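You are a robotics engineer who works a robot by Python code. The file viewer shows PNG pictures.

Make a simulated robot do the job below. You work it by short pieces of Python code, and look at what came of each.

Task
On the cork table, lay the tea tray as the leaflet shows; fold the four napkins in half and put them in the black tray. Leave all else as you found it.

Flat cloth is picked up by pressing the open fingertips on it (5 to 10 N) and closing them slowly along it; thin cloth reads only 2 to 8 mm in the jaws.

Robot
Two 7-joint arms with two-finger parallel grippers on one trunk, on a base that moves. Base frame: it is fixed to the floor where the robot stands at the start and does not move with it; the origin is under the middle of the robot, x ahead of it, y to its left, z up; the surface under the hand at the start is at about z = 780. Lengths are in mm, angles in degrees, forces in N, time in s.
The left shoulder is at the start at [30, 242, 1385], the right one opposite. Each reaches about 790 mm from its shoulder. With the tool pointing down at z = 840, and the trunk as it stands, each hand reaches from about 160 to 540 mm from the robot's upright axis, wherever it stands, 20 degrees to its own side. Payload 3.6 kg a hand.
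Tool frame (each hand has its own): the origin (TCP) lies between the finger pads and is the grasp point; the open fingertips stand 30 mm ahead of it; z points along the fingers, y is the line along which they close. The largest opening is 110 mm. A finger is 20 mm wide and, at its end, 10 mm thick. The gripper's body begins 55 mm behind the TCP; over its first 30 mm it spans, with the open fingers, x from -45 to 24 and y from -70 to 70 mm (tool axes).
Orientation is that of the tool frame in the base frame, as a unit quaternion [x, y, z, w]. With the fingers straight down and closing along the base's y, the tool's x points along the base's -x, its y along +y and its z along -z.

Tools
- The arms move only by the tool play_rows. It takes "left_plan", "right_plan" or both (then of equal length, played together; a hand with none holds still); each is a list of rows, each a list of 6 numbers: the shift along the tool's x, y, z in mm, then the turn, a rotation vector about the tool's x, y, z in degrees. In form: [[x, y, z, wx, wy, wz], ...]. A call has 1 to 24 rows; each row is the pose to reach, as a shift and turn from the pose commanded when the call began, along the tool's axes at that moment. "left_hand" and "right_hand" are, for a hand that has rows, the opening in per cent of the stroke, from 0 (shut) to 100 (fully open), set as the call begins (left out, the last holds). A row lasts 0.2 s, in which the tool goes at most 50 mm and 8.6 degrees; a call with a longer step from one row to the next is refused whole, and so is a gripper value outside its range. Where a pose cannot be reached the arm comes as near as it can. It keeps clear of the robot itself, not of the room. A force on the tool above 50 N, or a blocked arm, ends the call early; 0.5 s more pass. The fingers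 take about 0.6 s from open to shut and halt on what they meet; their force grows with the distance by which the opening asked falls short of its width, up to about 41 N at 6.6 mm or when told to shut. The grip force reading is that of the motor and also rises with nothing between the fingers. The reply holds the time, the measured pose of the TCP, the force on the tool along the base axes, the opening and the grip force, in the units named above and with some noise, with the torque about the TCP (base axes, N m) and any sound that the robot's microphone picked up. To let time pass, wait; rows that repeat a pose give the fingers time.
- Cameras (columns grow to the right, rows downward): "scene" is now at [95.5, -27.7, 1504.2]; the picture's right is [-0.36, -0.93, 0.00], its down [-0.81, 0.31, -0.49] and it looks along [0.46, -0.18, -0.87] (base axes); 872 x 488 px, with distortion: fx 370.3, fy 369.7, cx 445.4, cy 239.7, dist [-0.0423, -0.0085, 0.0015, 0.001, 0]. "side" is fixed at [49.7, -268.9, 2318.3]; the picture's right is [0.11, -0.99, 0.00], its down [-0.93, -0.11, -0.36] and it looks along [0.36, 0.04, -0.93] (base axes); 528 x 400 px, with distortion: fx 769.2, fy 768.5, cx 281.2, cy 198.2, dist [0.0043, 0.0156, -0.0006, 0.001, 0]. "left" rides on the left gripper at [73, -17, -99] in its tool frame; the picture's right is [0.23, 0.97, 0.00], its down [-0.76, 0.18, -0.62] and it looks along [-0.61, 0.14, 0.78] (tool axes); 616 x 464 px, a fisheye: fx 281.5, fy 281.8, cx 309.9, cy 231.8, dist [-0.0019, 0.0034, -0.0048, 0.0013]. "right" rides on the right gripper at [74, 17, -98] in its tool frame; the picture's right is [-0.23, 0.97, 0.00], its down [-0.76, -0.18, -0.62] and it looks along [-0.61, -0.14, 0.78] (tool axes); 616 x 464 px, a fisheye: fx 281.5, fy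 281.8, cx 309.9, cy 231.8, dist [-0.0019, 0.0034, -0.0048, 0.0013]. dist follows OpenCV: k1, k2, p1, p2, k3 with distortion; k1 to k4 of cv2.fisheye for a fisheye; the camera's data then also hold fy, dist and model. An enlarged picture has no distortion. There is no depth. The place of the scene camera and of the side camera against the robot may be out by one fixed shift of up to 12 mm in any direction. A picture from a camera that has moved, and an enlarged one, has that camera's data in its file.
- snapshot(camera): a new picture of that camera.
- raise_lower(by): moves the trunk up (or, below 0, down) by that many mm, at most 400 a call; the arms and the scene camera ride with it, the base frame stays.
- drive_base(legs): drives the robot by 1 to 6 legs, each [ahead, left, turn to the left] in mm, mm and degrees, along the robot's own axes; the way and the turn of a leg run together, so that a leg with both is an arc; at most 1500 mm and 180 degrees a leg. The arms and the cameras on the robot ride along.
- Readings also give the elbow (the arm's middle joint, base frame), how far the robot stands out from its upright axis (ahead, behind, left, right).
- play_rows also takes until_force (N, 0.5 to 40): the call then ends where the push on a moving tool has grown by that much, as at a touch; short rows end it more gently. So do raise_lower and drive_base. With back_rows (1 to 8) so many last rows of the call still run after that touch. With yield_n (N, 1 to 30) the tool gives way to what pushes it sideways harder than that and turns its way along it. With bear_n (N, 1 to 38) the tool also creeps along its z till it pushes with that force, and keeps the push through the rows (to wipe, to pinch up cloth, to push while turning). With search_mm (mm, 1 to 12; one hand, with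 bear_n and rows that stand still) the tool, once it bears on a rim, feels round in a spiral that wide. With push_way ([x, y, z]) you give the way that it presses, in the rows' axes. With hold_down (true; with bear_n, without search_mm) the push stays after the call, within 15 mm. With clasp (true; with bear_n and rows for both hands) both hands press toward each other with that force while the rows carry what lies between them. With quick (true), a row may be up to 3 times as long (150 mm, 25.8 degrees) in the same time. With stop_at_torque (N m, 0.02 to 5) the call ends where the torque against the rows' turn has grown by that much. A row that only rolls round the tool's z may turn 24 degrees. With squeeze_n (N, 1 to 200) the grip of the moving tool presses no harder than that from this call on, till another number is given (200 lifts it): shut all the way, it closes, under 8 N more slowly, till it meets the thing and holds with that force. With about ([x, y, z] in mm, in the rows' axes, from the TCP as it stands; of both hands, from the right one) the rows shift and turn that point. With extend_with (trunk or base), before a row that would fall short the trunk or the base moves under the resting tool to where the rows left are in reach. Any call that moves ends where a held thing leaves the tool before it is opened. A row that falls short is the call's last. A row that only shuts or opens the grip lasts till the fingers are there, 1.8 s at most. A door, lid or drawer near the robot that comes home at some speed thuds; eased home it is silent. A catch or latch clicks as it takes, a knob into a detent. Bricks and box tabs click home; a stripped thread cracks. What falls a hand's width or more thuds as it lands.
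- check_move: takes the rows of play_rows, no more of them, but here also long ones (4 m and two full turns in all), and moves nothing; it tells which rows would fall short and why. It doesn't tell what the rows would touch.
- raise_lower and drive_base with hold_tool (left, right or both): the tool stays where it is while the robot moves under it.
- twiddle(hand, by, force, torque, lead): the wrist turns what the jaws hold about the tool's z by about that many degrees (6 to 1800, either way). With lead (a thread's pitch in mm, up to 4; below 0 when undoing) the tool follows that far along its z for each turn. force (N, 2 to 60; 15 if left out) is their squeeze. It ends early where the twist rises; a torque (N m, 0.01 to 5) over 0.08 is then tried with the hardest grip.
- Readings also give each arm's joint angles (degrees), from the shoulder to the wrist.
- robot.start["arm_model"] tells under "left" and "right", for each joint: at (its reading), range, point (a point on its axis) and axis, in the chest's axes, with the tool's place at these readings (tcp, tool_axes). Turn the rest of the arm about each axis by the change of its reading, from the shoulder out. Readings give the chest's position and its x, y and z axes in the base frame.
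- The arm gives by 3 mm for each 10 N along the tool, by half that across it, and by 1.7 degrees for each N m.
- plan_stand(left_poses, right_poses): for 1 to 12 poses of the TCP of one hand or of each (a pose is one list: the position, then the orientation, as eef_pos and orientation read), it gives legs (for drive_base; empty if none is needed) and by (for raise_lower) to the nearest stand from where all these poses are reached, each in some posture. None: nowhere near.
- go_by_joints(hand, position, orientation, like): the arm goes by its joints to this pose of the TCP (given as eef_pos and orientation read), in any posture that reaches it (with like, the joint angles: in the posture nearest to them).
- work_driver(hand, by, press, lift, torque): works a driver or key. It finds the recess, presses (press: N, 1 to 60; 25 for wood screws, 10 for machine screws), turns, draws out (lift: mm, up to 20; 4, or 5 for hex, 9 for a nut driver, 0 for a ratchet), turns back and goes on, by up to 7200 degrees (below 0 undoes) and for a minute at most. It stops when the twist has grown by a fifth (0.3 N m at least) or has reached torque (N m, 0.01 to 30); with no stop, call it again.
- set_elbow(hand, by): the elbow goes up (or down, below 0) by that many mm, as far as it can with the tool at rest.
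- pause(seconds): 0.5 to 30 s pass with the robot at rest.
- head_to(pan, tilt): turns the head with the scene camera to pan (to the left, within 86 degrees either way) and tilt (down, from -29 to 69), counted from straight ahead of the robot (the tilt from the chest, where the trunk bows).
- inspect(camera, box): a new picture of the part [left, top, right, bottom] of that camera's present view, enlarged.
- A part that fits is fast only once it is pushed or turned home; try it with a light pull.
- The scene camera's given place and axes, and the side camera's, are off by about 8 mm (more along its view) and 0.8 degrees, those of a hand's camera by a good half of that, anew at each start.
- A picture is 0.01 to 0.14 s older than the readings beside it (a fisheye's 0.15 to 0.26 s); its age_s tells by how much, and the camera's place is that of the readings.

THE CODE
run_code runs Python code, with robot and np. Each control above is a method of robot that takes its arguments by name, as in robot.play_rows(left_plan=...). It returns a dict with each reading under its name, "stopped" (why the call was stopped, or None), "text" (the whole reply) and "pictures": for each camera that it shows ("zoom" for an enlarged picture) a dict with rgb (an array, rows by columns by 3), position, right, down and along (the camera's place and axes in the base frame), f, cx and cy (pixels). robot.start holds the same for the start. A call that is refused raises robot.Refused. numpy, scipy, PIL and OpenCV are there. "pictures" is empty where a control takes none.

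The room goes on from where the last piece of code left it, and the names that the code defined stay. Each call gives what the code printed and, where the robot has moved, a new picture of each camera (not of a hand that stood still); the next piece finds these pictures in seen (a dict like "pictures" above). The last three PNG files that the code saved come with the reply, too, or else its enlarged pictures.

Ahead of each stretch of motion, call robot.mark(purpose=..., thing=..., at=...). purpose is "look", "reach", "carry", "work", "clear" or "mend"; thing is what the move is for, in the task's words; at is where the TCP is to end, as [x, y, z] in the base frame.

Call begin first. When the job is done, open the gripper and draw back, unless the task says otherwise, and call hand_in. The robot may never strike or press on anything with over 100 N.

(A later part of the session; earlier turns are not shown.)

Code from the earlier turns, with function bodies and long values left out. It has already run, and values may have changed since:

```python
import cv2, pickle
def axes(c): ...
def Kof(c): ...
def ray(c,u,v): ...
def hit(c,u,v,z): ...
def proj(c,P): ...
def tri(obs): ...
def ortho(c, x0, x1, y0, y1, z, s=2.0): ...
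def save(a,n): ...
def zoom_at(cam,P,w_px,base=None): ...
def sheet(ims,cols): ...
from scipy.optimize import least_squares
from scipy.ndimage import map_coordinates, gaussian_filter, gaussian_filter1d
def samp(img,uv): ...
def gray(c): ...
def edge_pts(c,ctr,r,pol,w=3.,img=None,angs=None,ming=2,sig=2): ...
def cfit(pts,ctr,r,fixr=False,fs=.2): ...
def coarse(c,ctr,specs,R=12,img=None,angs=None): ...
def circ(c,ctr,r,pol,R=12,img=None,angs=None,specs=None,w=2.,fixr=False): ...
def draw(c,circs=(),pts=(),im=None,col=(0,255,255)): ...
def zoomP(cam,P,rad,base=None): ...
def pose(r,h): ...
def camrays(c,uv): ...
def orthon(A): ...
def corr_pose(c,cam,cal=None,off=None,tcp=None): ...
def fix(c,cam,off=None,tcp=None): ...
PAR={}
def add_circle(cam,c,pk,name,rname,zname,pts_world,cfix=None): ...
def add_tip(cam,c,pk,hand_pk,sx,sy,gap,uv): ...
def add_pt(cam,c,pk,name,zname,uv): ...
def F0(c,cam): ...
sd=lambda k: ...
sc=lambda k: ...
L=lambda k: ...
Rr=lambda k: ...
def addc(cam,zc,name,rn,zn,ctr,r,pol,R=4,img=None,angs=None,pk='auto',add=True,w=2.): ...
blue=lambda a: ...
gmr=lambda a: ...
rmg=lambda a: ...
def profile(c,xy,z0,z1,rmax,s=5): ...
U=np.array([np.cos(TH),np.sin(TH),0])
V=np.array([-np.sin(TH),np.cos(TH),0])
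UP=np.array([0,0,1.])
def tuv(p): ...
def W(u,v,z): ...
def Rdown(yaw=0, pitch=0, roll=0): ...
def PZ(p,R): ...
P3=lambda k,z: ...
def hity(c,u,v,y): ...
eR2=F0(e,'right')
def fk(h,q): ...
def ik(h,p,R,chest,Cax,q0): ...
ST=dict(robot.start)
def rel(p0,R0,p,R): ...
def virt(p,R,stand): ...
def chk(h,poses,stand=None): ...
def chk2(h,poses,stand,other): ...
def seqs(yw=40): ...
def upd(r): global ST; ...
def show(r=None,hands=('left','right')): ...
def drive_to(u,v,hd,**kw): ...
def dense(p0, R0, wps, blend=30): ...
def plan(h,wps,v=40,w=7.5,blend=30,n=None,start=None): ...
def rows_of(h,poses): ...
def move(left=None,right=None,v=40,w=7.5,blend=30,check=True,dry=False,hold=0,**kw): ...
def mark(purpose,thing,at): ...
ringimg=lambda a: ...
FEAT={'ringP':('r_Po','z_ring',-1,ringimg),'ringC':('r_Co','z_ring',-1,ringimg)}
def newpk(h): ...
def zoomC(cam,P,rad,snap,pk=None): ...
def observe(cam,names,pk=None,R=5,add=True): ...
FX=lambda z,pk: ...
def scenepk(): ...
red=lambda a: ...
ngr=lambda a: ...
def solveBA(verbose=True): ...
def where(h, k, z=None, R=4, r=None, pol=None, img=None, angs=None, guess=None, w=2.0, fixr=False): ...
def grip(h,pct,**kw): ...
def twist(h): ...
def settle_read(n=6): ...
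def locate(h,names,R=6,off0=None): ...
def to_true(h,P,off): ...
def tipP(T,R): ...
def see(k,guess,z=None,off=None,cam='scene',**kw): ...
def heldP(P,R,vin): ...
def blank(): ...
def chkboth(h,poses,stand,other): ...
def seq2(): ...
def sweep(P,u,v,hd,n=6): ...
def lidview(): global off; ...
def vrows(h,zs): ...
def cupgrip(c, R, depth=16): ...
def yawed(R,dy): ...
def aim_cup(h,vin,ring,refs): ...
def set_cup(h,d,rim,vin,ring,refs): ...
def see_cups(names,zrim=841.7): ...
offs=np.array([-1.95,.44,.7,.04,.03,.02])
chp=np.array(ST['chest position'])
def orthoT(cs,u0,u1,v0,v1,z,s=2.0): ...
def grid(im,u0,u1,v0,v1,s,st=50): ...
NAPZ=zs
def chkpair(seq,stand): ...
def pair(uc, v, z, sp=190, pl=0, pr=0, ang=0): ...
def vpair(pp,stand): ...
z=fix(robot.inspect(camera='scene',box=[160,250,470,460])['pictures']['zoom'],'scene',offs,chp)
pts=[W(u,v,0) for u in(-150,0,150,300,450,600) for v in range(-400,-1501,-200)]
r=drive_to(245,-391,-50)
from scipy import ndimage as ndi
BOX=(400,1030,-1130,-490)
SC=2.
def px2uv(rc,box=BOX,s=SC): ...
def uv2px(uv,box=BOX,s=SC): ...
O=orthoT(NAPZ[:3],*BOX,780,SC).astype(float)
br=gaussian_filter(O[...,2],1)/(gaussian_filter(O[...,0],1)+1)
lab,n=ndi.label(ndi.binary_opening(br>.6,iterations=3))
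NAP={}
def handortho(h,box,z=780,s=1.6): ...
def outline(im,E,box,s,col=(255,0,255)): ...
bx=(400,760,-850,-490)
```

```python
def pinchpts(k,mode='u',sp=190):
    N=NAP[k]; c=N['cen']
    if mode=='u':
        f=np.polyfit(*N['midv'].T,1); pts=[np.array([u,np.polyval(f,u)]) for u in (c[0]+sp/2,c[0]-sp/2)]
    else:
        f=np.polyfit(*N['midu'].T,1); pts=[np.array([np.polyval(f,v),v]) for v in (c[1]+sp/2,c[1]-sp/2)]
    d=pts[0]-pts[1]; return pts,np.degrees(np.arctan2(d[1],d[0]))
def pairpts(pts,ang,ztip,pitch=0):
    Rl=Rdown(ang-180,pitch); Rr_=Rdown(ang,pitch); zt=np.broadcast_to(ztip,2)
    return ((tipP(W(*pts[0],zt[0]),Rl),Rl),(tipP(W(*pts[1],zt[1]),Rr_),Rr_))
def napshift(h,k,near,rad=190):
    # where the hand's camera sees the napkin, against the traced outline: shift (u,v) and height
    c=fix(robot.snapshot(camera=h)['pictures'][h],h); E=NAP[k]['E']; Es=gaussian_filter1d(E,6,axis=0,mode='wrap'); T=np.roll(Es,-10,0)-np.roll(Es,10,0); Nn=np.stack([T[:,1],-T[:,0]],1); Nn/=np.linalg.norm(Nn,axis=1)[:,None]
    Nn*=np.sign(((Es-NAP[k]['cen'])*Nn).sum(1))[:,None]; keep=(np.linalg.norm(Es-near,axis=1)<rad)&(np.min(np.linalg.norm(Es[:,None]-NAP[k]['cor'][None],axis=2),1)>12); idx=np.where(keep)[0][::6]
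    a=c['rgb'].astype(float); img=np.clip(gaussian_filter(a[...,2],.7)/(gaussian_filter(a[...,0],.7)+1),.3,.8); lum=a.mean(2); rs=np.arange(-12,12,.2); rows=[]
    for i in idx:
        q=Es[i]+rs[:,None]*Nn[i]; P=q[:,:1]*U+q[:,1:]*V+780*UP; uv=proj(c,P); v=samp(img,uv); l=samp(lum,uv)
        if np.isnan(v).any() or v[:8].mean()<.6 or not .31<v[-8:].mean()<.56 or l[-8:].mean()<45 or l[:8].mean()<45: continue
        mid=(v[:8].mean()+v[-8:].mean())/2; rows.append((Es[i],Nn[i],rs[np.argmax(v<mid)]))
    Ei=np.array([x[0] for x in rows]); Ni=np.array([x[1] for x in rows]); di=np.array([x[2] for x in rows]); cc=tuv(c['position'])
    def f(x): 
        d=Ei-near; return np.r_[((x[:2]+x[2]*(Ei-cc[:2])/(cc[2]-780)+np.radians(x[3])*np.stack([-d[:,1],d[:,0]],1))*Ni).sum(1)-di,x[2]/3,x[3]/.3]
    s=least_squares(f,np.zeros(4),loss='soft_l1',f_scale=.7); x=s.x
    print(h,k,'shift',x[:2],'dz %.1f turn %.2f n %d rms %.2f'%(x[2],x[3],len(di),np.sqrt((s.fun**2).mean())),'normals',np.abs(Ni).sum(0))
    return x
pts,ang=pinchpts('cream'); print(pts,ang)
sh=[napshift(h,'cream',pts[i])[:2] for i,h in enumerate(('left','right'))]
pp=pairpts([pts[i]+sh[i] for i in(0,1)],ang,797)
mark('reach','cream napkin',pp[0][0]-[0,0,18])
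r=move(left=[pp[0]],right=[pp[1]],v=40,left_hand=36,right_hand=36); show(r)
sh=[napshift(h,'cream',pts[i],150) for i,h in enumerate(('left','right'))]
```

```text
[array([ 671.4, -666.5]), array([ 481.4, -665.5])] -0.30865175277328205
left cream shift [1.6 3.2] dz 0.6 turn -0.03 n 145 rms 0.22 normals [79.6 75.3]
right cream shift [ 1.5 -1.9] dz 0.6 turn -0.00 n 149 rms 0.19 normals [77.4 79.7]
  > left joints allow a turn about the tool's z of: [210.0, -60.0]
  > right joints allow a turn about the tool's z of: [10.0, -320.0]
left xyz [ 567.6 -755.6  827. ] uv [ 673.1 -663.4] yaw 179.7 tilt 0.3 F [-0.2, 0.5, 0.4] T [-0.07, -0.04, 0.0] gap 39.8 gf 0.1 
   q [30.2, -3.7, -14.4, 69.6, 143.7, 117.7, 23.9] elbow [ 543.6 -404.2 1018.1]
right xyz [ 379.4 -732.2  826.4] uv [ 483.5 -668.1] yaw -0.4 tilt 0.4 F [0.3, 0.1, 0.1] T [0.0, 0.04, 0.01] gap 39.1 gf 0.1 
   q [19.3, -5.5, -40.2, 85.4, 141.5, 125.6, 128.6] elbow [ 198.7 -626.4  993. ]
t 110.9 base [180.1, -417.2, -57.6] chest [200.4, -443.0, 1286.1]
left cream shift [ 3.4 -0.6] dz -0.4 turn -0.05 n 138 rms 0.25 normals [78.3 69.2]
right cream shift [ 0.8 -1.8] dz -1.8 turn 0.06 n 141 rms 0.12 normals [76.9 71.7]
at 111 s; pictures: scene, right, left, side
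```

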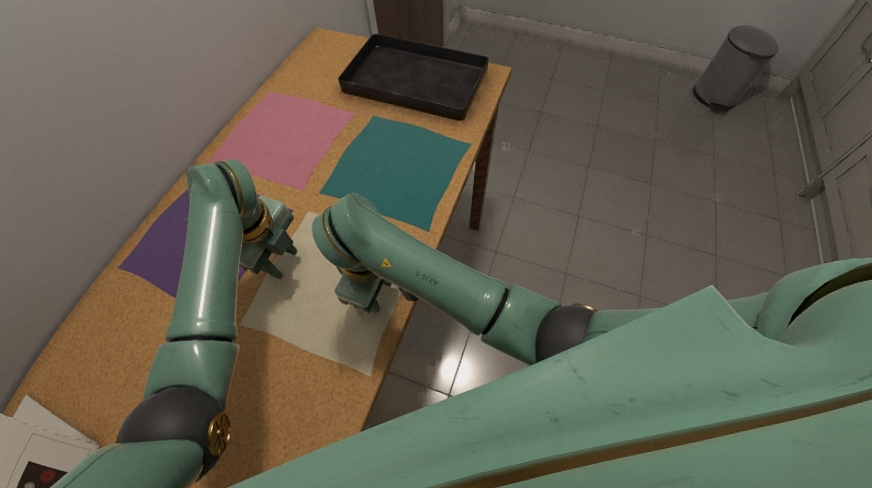

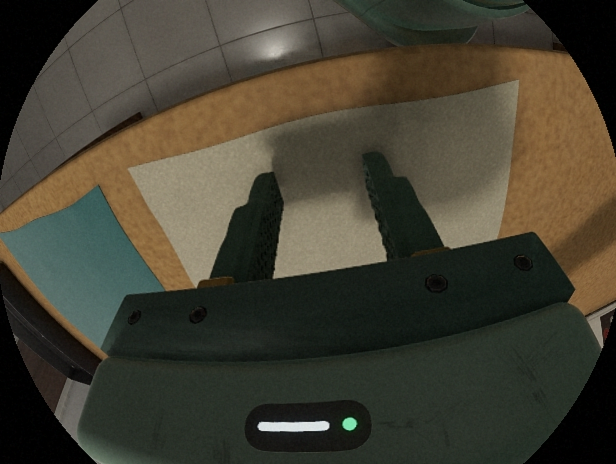

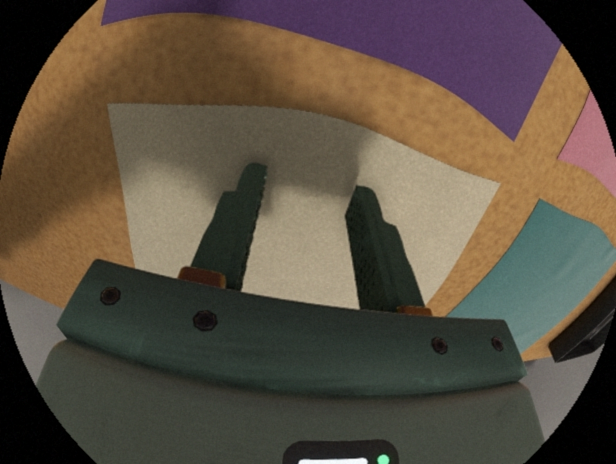

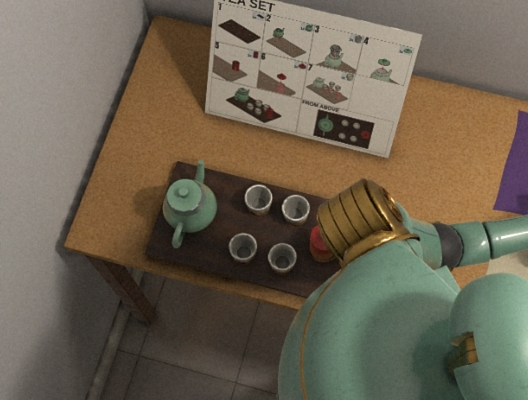

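```python
pp=pairpts([pts[i]+sh[i][:2] for i in(0,1)],ang,[782+sh[i][2] for i in(0,1)])
mark('reach','cream napkin',pp[0][0])
r=move(left=[pp[0]],right=[pp[1]],v=10)
r=upd(robot.play_rows(left_plan=[[0]*6]*4,right_plan=[[0]*6]*4,bear_n=7)); show(r)
sh2=[napshift(h,'cream',pts[i],150) for i,h in enumerate(('left','right'))]
print([tuv(pose(ST,h)[0]+pose(ST,h)[1].apply([0,0,30]))[:2]-pts[i]-sh2[i][:2] for i,h in enumerate(('left','right'))])
```

```text
> left joints allow a turn about the tool's z of: [210.0, -50.0]
  > right joints allow a turn about the tool's z of: [0.0, -320.0]
left xyz [ 568.6 -760.   807.6] uv [ 674.7 -667.6] yaw 179.7 tilt 0.4 F [0.0, 2.0, 8.9] T [0.05, 0.0, -0.04] gap 39.8 gf 0.7 
   q [31.1, -5.7, -12.2, 63.4, 144.2, 110.9, 26.0] elbow [ 539.9 -412.7 1021.9]
right xyz [ 378.5 -731.1  808.6] uv [ 482.4 -667.1] yaw -0.4 tilt 0.5 F [0.3, -0.9, 5.9] T [0.06, 0.04, -0.01] gap 39.1 gf 0.1 
   q [17.8, -6.2, -39.0, 82.8, 143.3, 119.4, 130.7] elbow [ 195.7 -618.8  990.9]
t 112.9 base [180.1, -417.2, -57.6] chest [199.8, -441.8, 1286.5]
left cream shift [3.9 0.5] dz -1.5 turn 0.17 n 135 rms 0.31 normals [78.2 66.2]
right cream shift [ 0.4 -1.9] dz -1.4 turn 0.02 n 130 rms 0.13 normals [74.4 62.7]
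[array([-0.5, -1.5]), array([0.8, 0.2])]
at 113 s; pictures: scene, right, left, side
```

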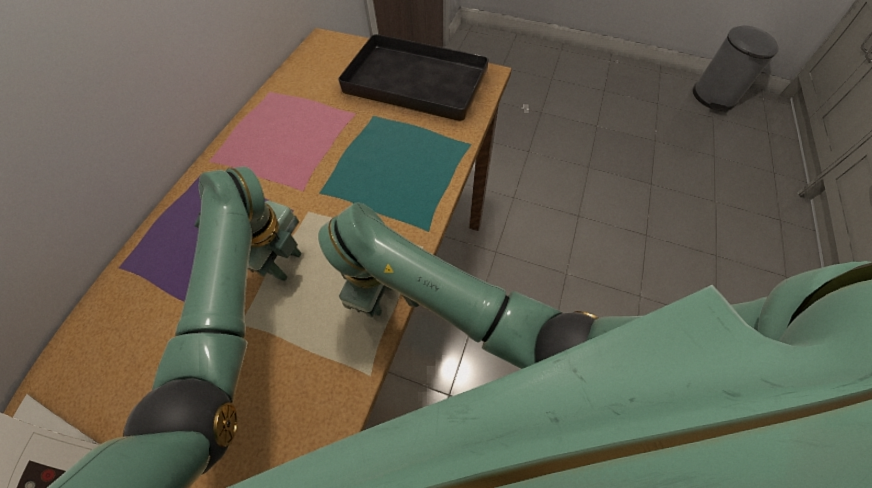

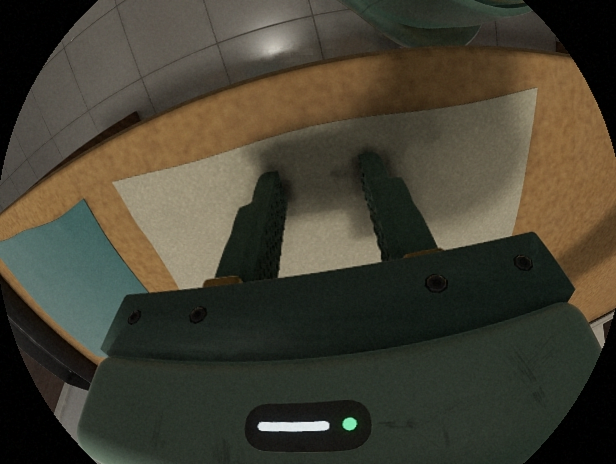

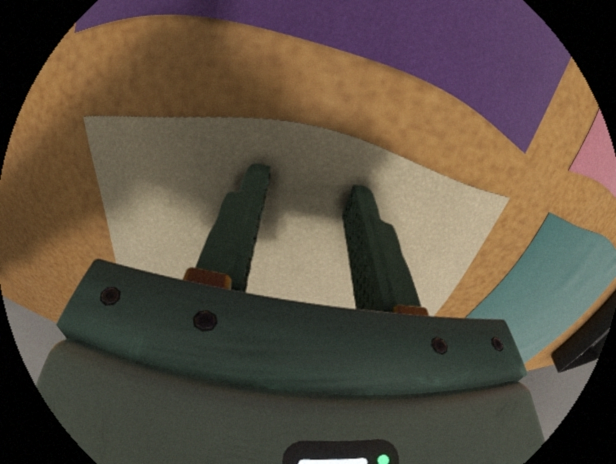

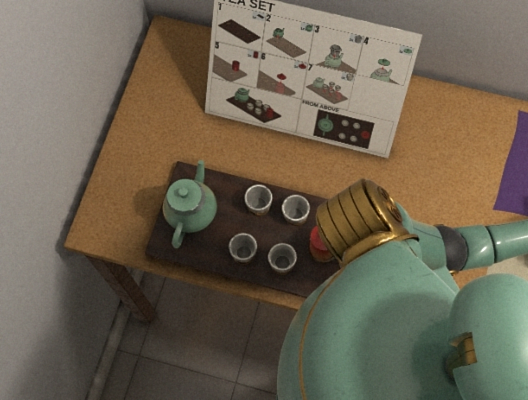

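```python
mark('work','cream napkin',pose(ST,'left')[0])
r=upd(robot.play_rows(left_plan=[[0]*6]*6,right_plan=[[0]*6]*6,bear_n=7,left_hand=0,right_hand=0,squeeze_n=24)); show(r)
def handzoom(h,P=None,rad=60):
    p,R=pose(ST,h); snap=robot.snapshot(camera=h)['pictures'][h]; return fix(zoomC(h,p+R.apply([0,0,25]) if P is None else P,rad,snap),h)
save(sheet([handzoom('left')['rgb'],handzoom('right')['rgb']],2),'a.png')
save(sheet([grid(outline(handortho(h,bx),NAP['cream']['E'],bx,1.6),*bx,1.6) for h in('left','right','scene')],3),'b.png')
```

```text
> left joints allow a turn about the tool's z of: [210.0, -50.0]
  > right joints allow a turn about the tool's z of: [0.0, -320.0]
left xyz [ 568.2 -760.   807.7] uv [ 674.3 -667.7] yaw 179.6 tilt 0.4 F [0.9, 0.9, 6.7] T [-0.07, -0.04, 0.0] gap 1.7 gf 24.7 
   q [31.3, -5.8, -12.0, 63.1, 144.1, 111.0, 25.7] elbow [ 540.2 -414.8 1023. ]
right xyz [ 379.4 -729.9  809. ] uv [ 483.1 -665.8] yaw -0.3 tilt 0.5 F [0.1, 1.3, 7.4] T [0.02, -0.05, 0.0] gap 2.0 gf 25.4 
   q [17.6, -6.5, -38.8, 82.8, 142.9, 119.4, 130.5] elbow [ 196.6 -617.7  990.9]
t 116.0 base [180.1, -417.2, -57.6] chest [199.5, -441.5, 1286.5]
at 116 s; pictures: scene, right, left, side, a.png, b.png
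```

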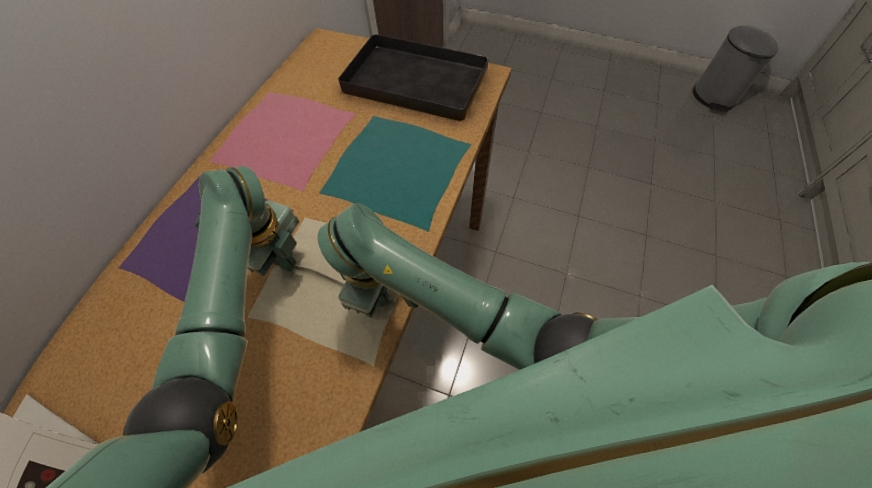

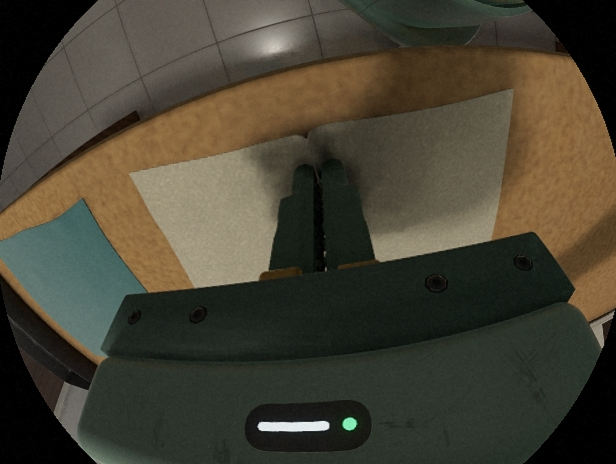

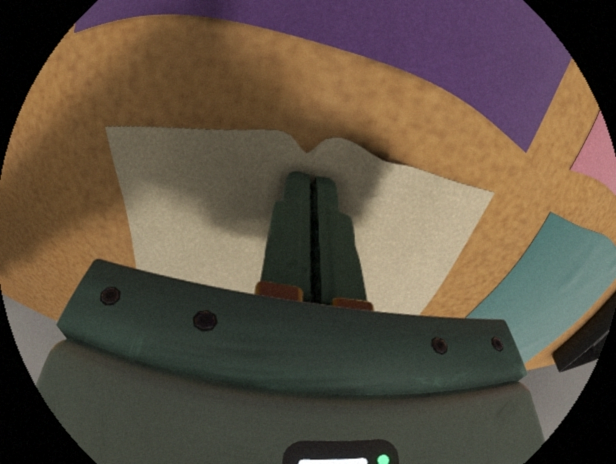

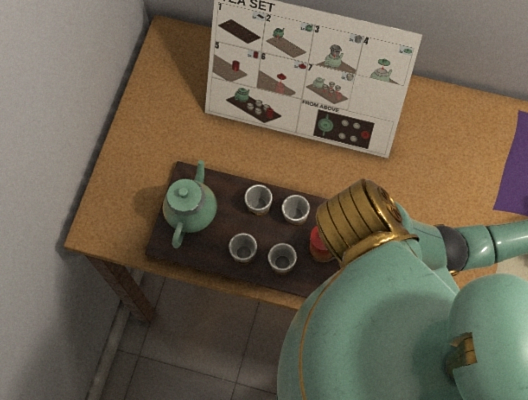

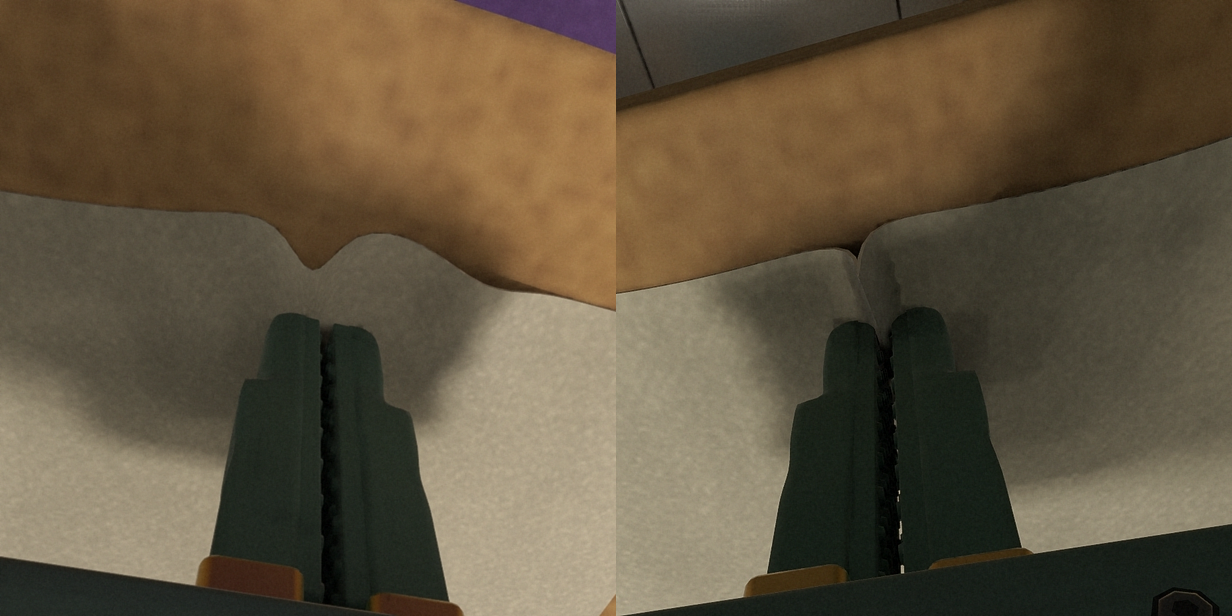

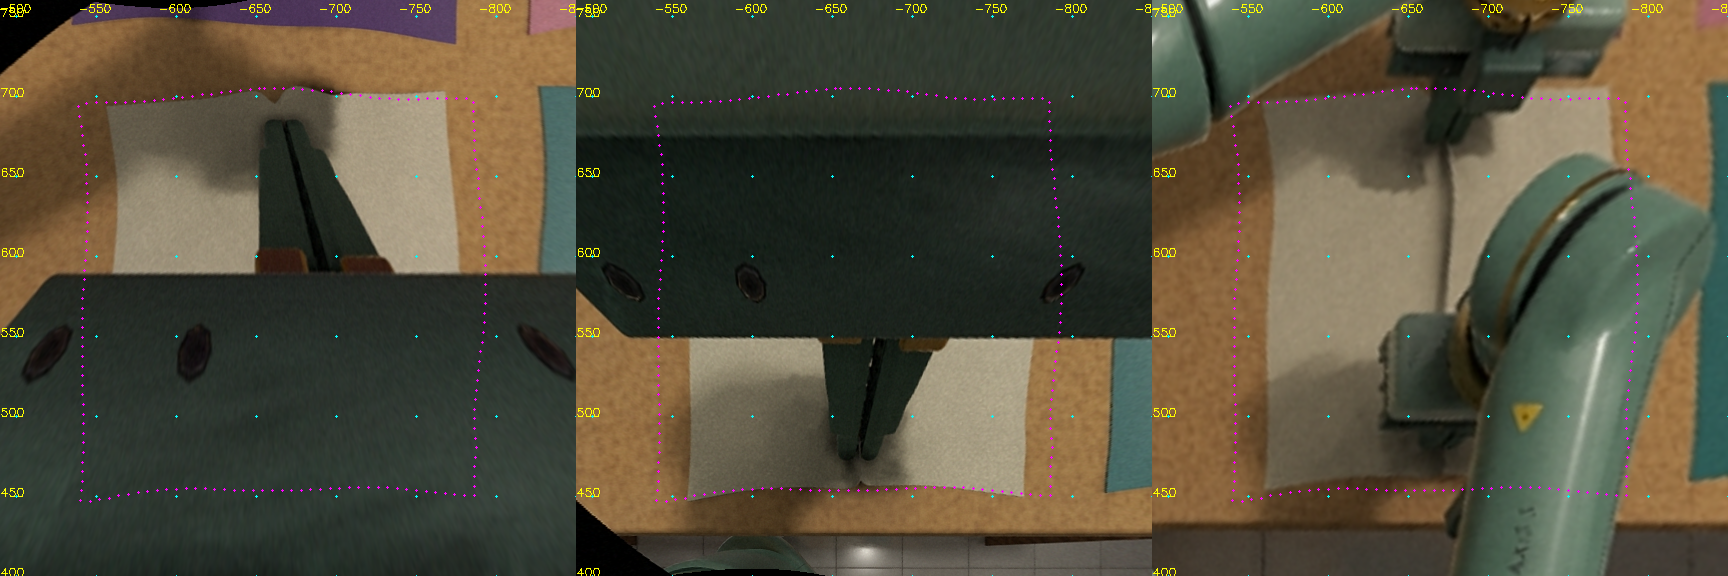

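```python
def both(dwps,**kw):
    # the same shifts for both hands; each entry (shift) or (shift, blend)
    a={}
    for h in('left','right'):
        p,R=pose(ST,h); a[h]=[(p+np.array(d[0]),R)+tuple(d[1:]) for d in dwps]
    return move(**a,**kw)
mark('work','cream napkin',pose(ST,'left')[0]+[0,0,152])
r=both([(W(0,0,154),)],v=24); show(r)
def views(name='a.png',zs=None):
    c=(pose(ST,'left')[0]+pose(ST,'right')[0])/2; c[2]=(c[2]-30+780)/2 if zs is None else zs
    snap=robot.snapshot(camera='scene')['pictures']['scene']; z=fix(zoomC('scene',c,150,snap),'scene'); save(z['rgb'],name); return z
z=views()
save(sheet([handzoom('left',rad=110)['rgb'],handzoom('right',rad=110)['rgb']],2),'b.png')
```

```text
> left joints allow a turn about the tool's z of: [200.0, -170.0]
  > right joints allow a turn about the tool's z of: [50.0, -310.0]
left xyz [ 568.1 -759.   958.6] uv [ 674.  -666.7] yaw 179.9 tilt 0.3 F [-1.9, 1.0, 0.2] T [-0.09, 0.05, 0.01] gap 1.7 gf 25.0 
   q [40.9, 7.6, -28.9, 86.6, 138.9, 154.9, 14.0] elbow [ 615.1 -401.4 1050.8]
right xyz [ 378.6 -731.2  959.4] uv [ 482.5 -667.2] yaw -0.4 tilt 0.5 F [1.9, -0.2, -0.1] T [-0.02, -0.05, 0.01] gap 2.0 gf 24.5 
   q [38.2, 3.8, -53.7, 103.4, 139.7, 162.7, 123.0] elbow [ 221.4 -723.1 1034.9]
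t 118.0 base [180.1, -417.2, -57.6] chest [200.5, -443.1, 1286.1]
at 119 s; pictures: scene, right, left, side, a.png, b.png
```

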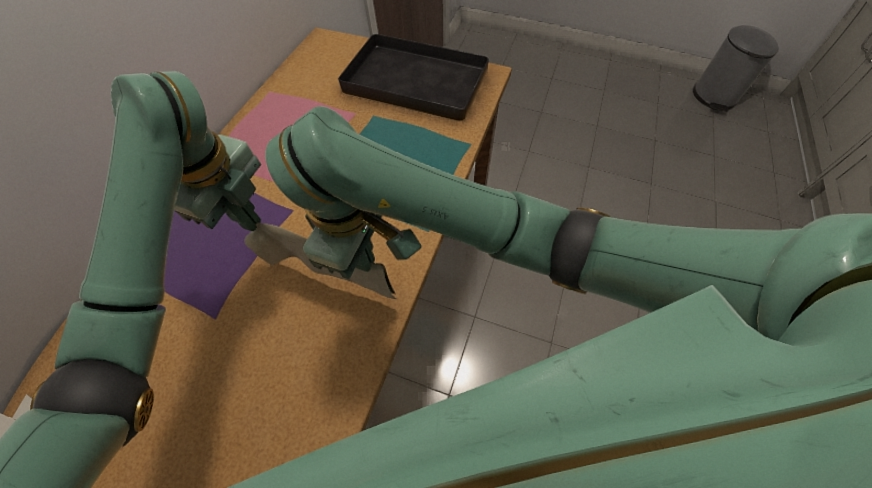

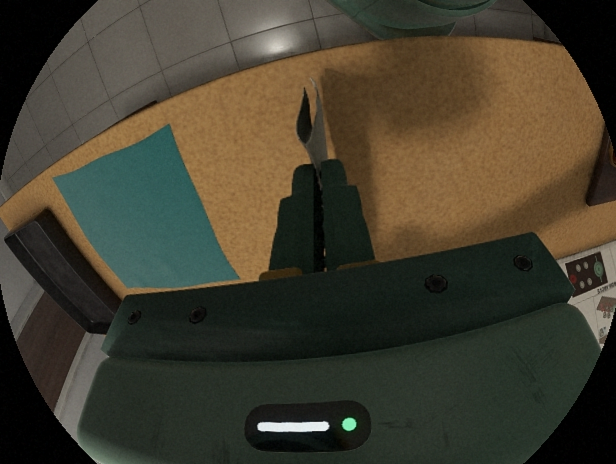

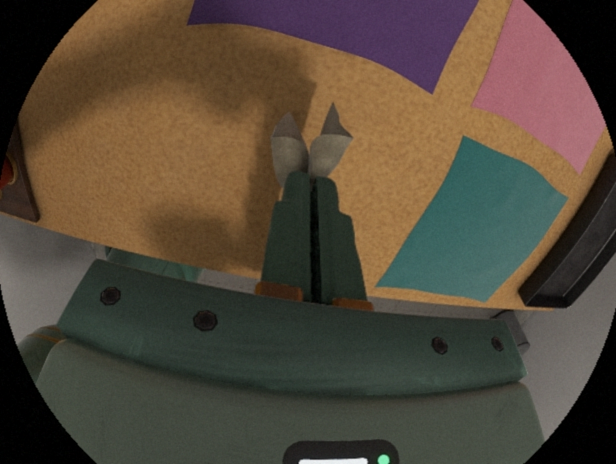

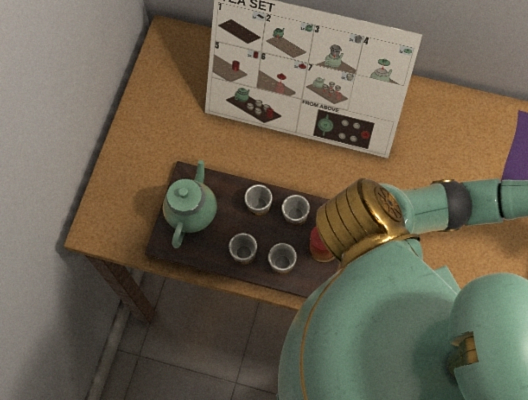

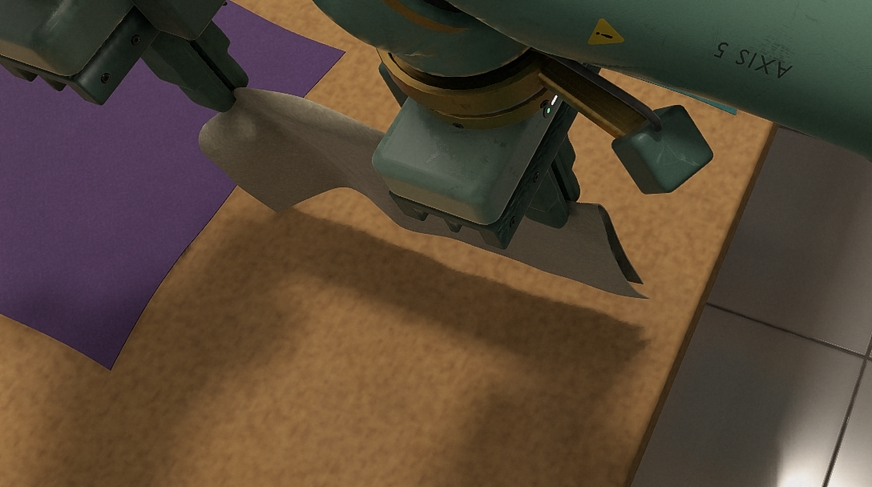

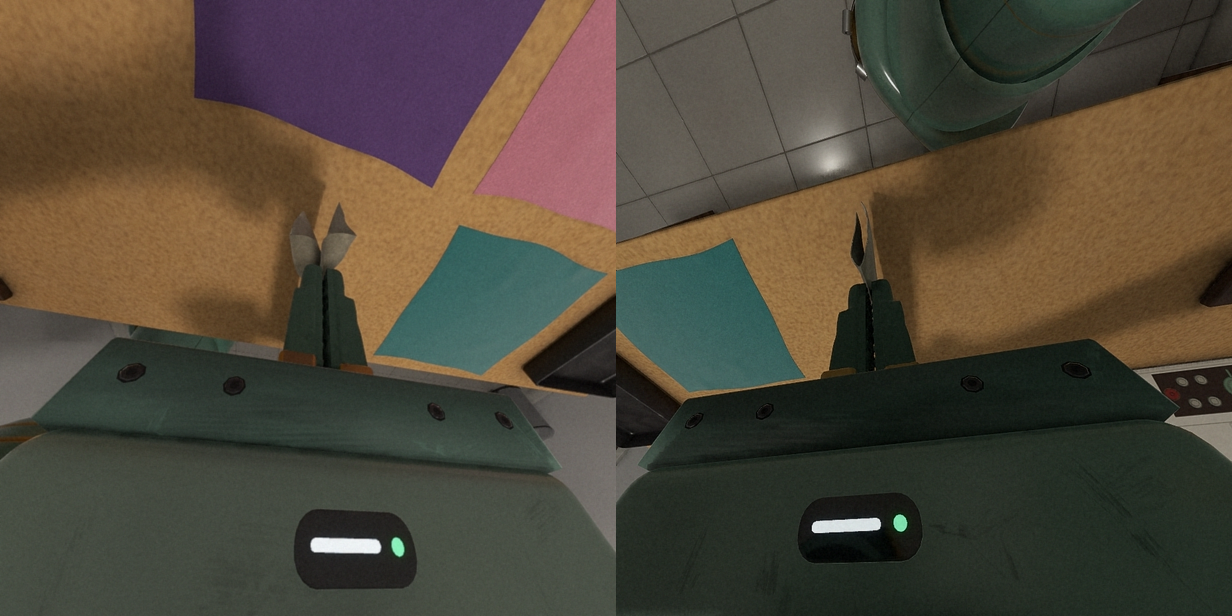

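```python
pl_,RL=pose(ST,'left'); pr_,RRr=pose(ST,'right')
zl=handzoom('left',pl_+W(15,0,-90),55); zr=handzoom('right',pr_+W(-20,0,-90),55)
save(sheet([zl['rgb'],zr['rgb']],2),'b.png')
zt=fix(robot.inspect(camera='scene',box=[325,20,505,125])['pictures']['zoom'],'scene'); save(zt['rgb'],'c.png')
print('near corners',[tuv(ray(z,u,v)*((-667-tuv(z['position'])[1])/tuv(ray(z,u,v))[1])+z['position']) for u,v in [(648,298),(641,283),(277,211),(600,205),(240,87)]])
```

```text
near corners [array([ 447.3, -667. ,  837.3]), array([ 448.7, -667. ,  858.9]), array([ 729.1, -667. ,  752.7]), array([ 457.6, -667. ,  950.7]), array([ 654.1, -667. ,  950.6])]
at 119 s; pictures: b.png, c.png
```

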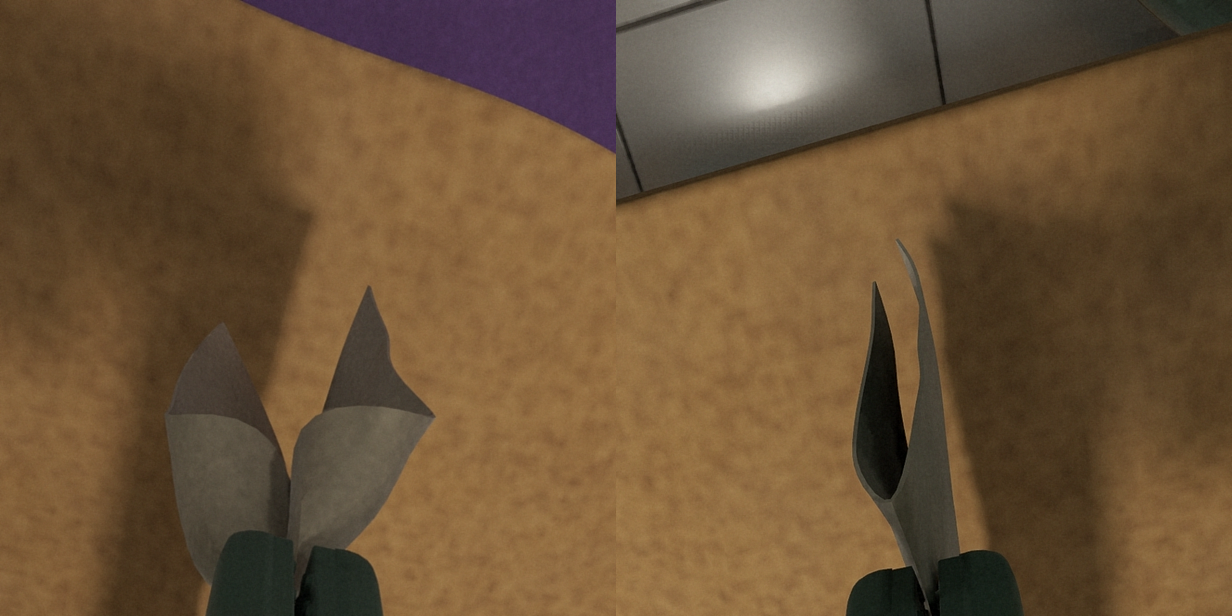

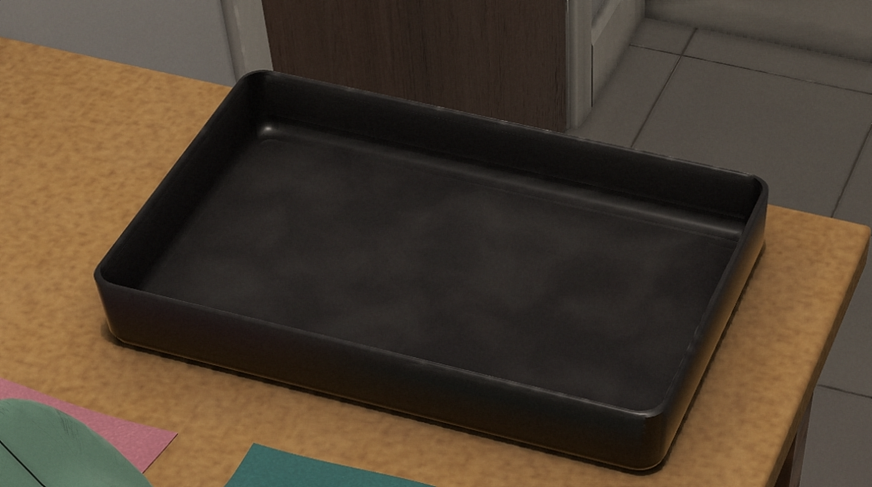

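```python
def shifted(c,duv):
    d=dict(c); d['position']=c['position']+W(duv[0],duv[1],0); return d
zc=shifted(z,(-5,2))
for a,b,cc in [((648,298),(281,239),zr),((641,283),(258,282),zr),((277,211),(222,323),zl)]:
    P,er=tri([(zc,*a),(cc,*b)]); print(tuv(P),er)
zt2=shifted(zt,(-5,2))
for a,b in [((240,133),(98,275)),((420,80),(258,72)),((788,342),(765,183)),((583,424),(657,414))]:
    print([tuv(hit(NAPZ[3],*a,zz))[:2] for zz in(819,)],[tuv(hit(zt2,*b,zz))[:2] for zz in(819,)])
tb=(440,850,-1380,-1090)
save(sheet([grid(orthoT(c_,*tb,zz,1.6),*tb,1.6) for c_,zz in ((zt2,819),(NAPZ[3],819),(zt2,783))],3),'a.png')
```

```text
[ 444.3 -666.4  831.7] [0.7, 0.7]
[ 451.  -673.   833.5] [0.5, 0.5]
[ 681.3 -647.2  817.8] [0.4, 0.4]
[array([  802., -1133.])] [array([  801.9, -1133.4])]
[array([  799.5, -1321.4])] [array([  797.9, -1329.4])]
[array([  482.7, -1324.7])] [array([  483.8, -1327.3])]
[array([  482. , -1127.2])] [array([  483.4, -1130.5])]
at 119 s; pictures: a.png
```

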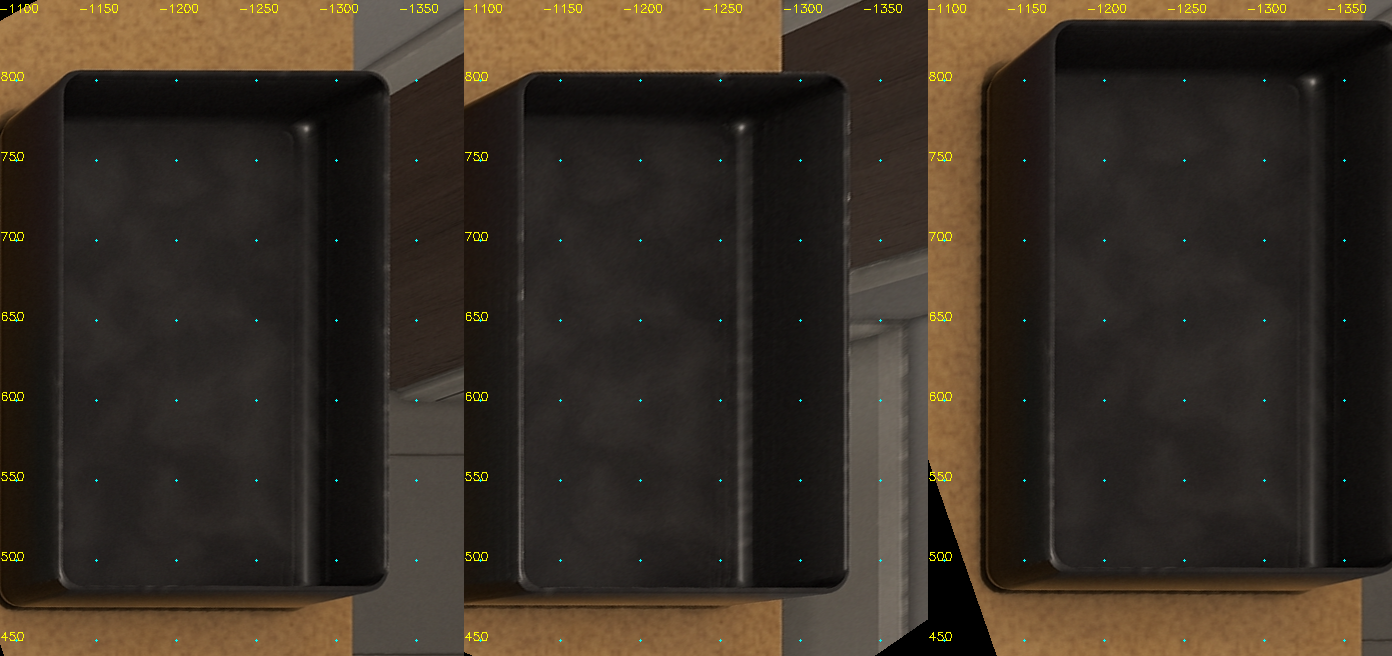

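```python
def standnow(): 
    x,y,h=ST['robot x, y, heading']; t=tuv([x,y]); return t[0],t[1],h+8.5,ST['chest position'][2]-1385.2
def laypath(z0,v0=-1148,v1=-1283):
    # finger-tip (v,z) way for laying a hanging half of 100 mm on a surface at z0
    return [(v0,z0+112),(v0-32,z0+90),(v0-70,z0+60),(v1+22,z0+25),(v1,z0+9)]
def tipposes(uc,v,zt,sp=190,ang=0): return pair(uc,v,zt+30,sp=sp,ang=ang)
for ub,vb,hd in [(243,-945,-50),(243,-960,-50),(255,-945,-50),(243,-975,-45),(255,-975,-45)]:
    for uc in(643,630):
        seq=[tipposes(uc,-1148,950)]+[tipposes(uc,v,z_) for v,z_ in laypath(783)]+[tipposes(uc,-1295,830),tipposes(uc,-1270,870)]
        print(ub,vb,hd,uc,chkpair(seq,(ub,vb,hd,standnow()[3]))[:170])
```

```text
243 -945 -50 643 every row is in reach
243 -945 -50 630 every row is in reach
243 -960 -50 643 every row is in reach
243 -960 -50 630 every row is in reach
255 -945 -50 643 every row is in reach
255 -945 -50 630 every row is in reach
243 -975 -45 643 every row is in reach
243 -975 -45 630 every row is in reach
255 -975 -45 643 every row is in reach
255 -975 -45 630 every row is in reach
at 119 s; pictures: scene, side
```

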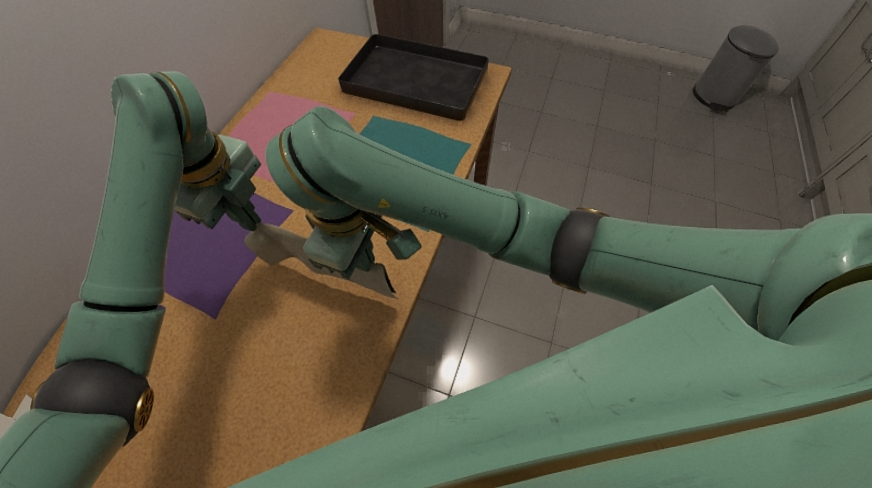

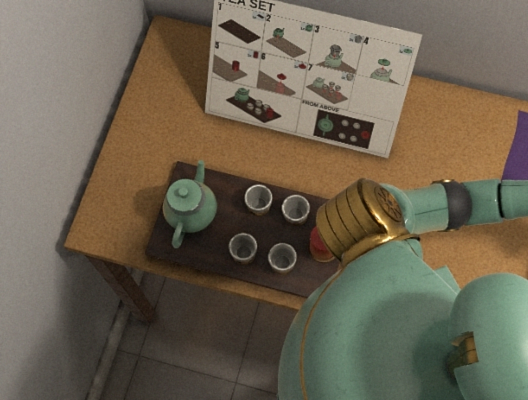

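```python
mark('carry','cream napkin',W(738,-1283,822))
r=both([(W(62,82,20),)],v=30); show(r)
su,sv,sh_,_=standnow()
r=drive_to(su+2,sv-565,-50); show(r); print(standnow())
z=views(zs=850)
tb=(440,850,-1380,-1090)
save(sheet([grid(handortho(h,tb,818),*tb,1.6) for h in('left','right','scene')],3),'b.png')
```

```text
> left joints allow a turn about the tool's z of: [190.0, -170.0]
  > right joints allow a turn about the tool's z of: [40.0, -320.0]
left xyz [ 641.6 -687.5  978.5] uv [ 736.2 -585.1] yaw 179.9 tilt 0.4 F [-2.4, 0.9, 0.3] T [-0.06, 0.05, 0.01] gap 1.7 gf 25.4 
   q [38.2, 23.6, -25.2, 97.4, 144.6, 162.2, 5.7] elbow [ 665.8 -328.2 1057. ]
right xyz [ 452.1 -658.7  980.1] uv [ 544.5 -584.6] yaw -0.4 tilt 0.6 F [2.4, -0.4, -0.1] T [0.0, -0.07, 0.0] gap 2.0 gf 24.4 
   q [42.1, -12.2, -59.0, 91.0, 135.9, 163.1, 128.8] elbow [ 291.3 -670.2 1057.2]
t 120.8 base [180.1, -417.2, -57.6] chest [200.5, -443.0, 1285.2]
left xyz [  554.9 -1250.6   978.7] uv [  733.7 -1154.8] yaw 179.1 tilt 0.4 F [-3.0, 1.2, 0.2] T [-0.08, 0.04, 0.02] gap 1.7 gf 25.4 
   q [38.2, 23.6, -25.2, 97.4, 144.7, 162.3, 5.6] elbow [ 665.9 -897.4 1058.1]
right xyz [  365.4 -1219.6   980. ] uv [  541.7 -1152.2] yaw -1.3 tilt 0.6 F [2.8, -0.7, 0.1] T [0.02, -0.08, 0.01] gap 2.0 gf 25.0 
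   q [42.0, -12.1, -58.9, 91.1, 135.9, 163.1, 128.8] elbow [  286.8 -1234.2  1056. ]
t 126.4 base [102.5, -977.6, -58.3] chest [117.0, -999.9, 1285.4]
(np.float64(245.8726063149038), np.float64(-951.7114433818248), -49.8, -99.79999999999995)
at 127 s; pictures: scene, right, left, side, a.png, b.png
```

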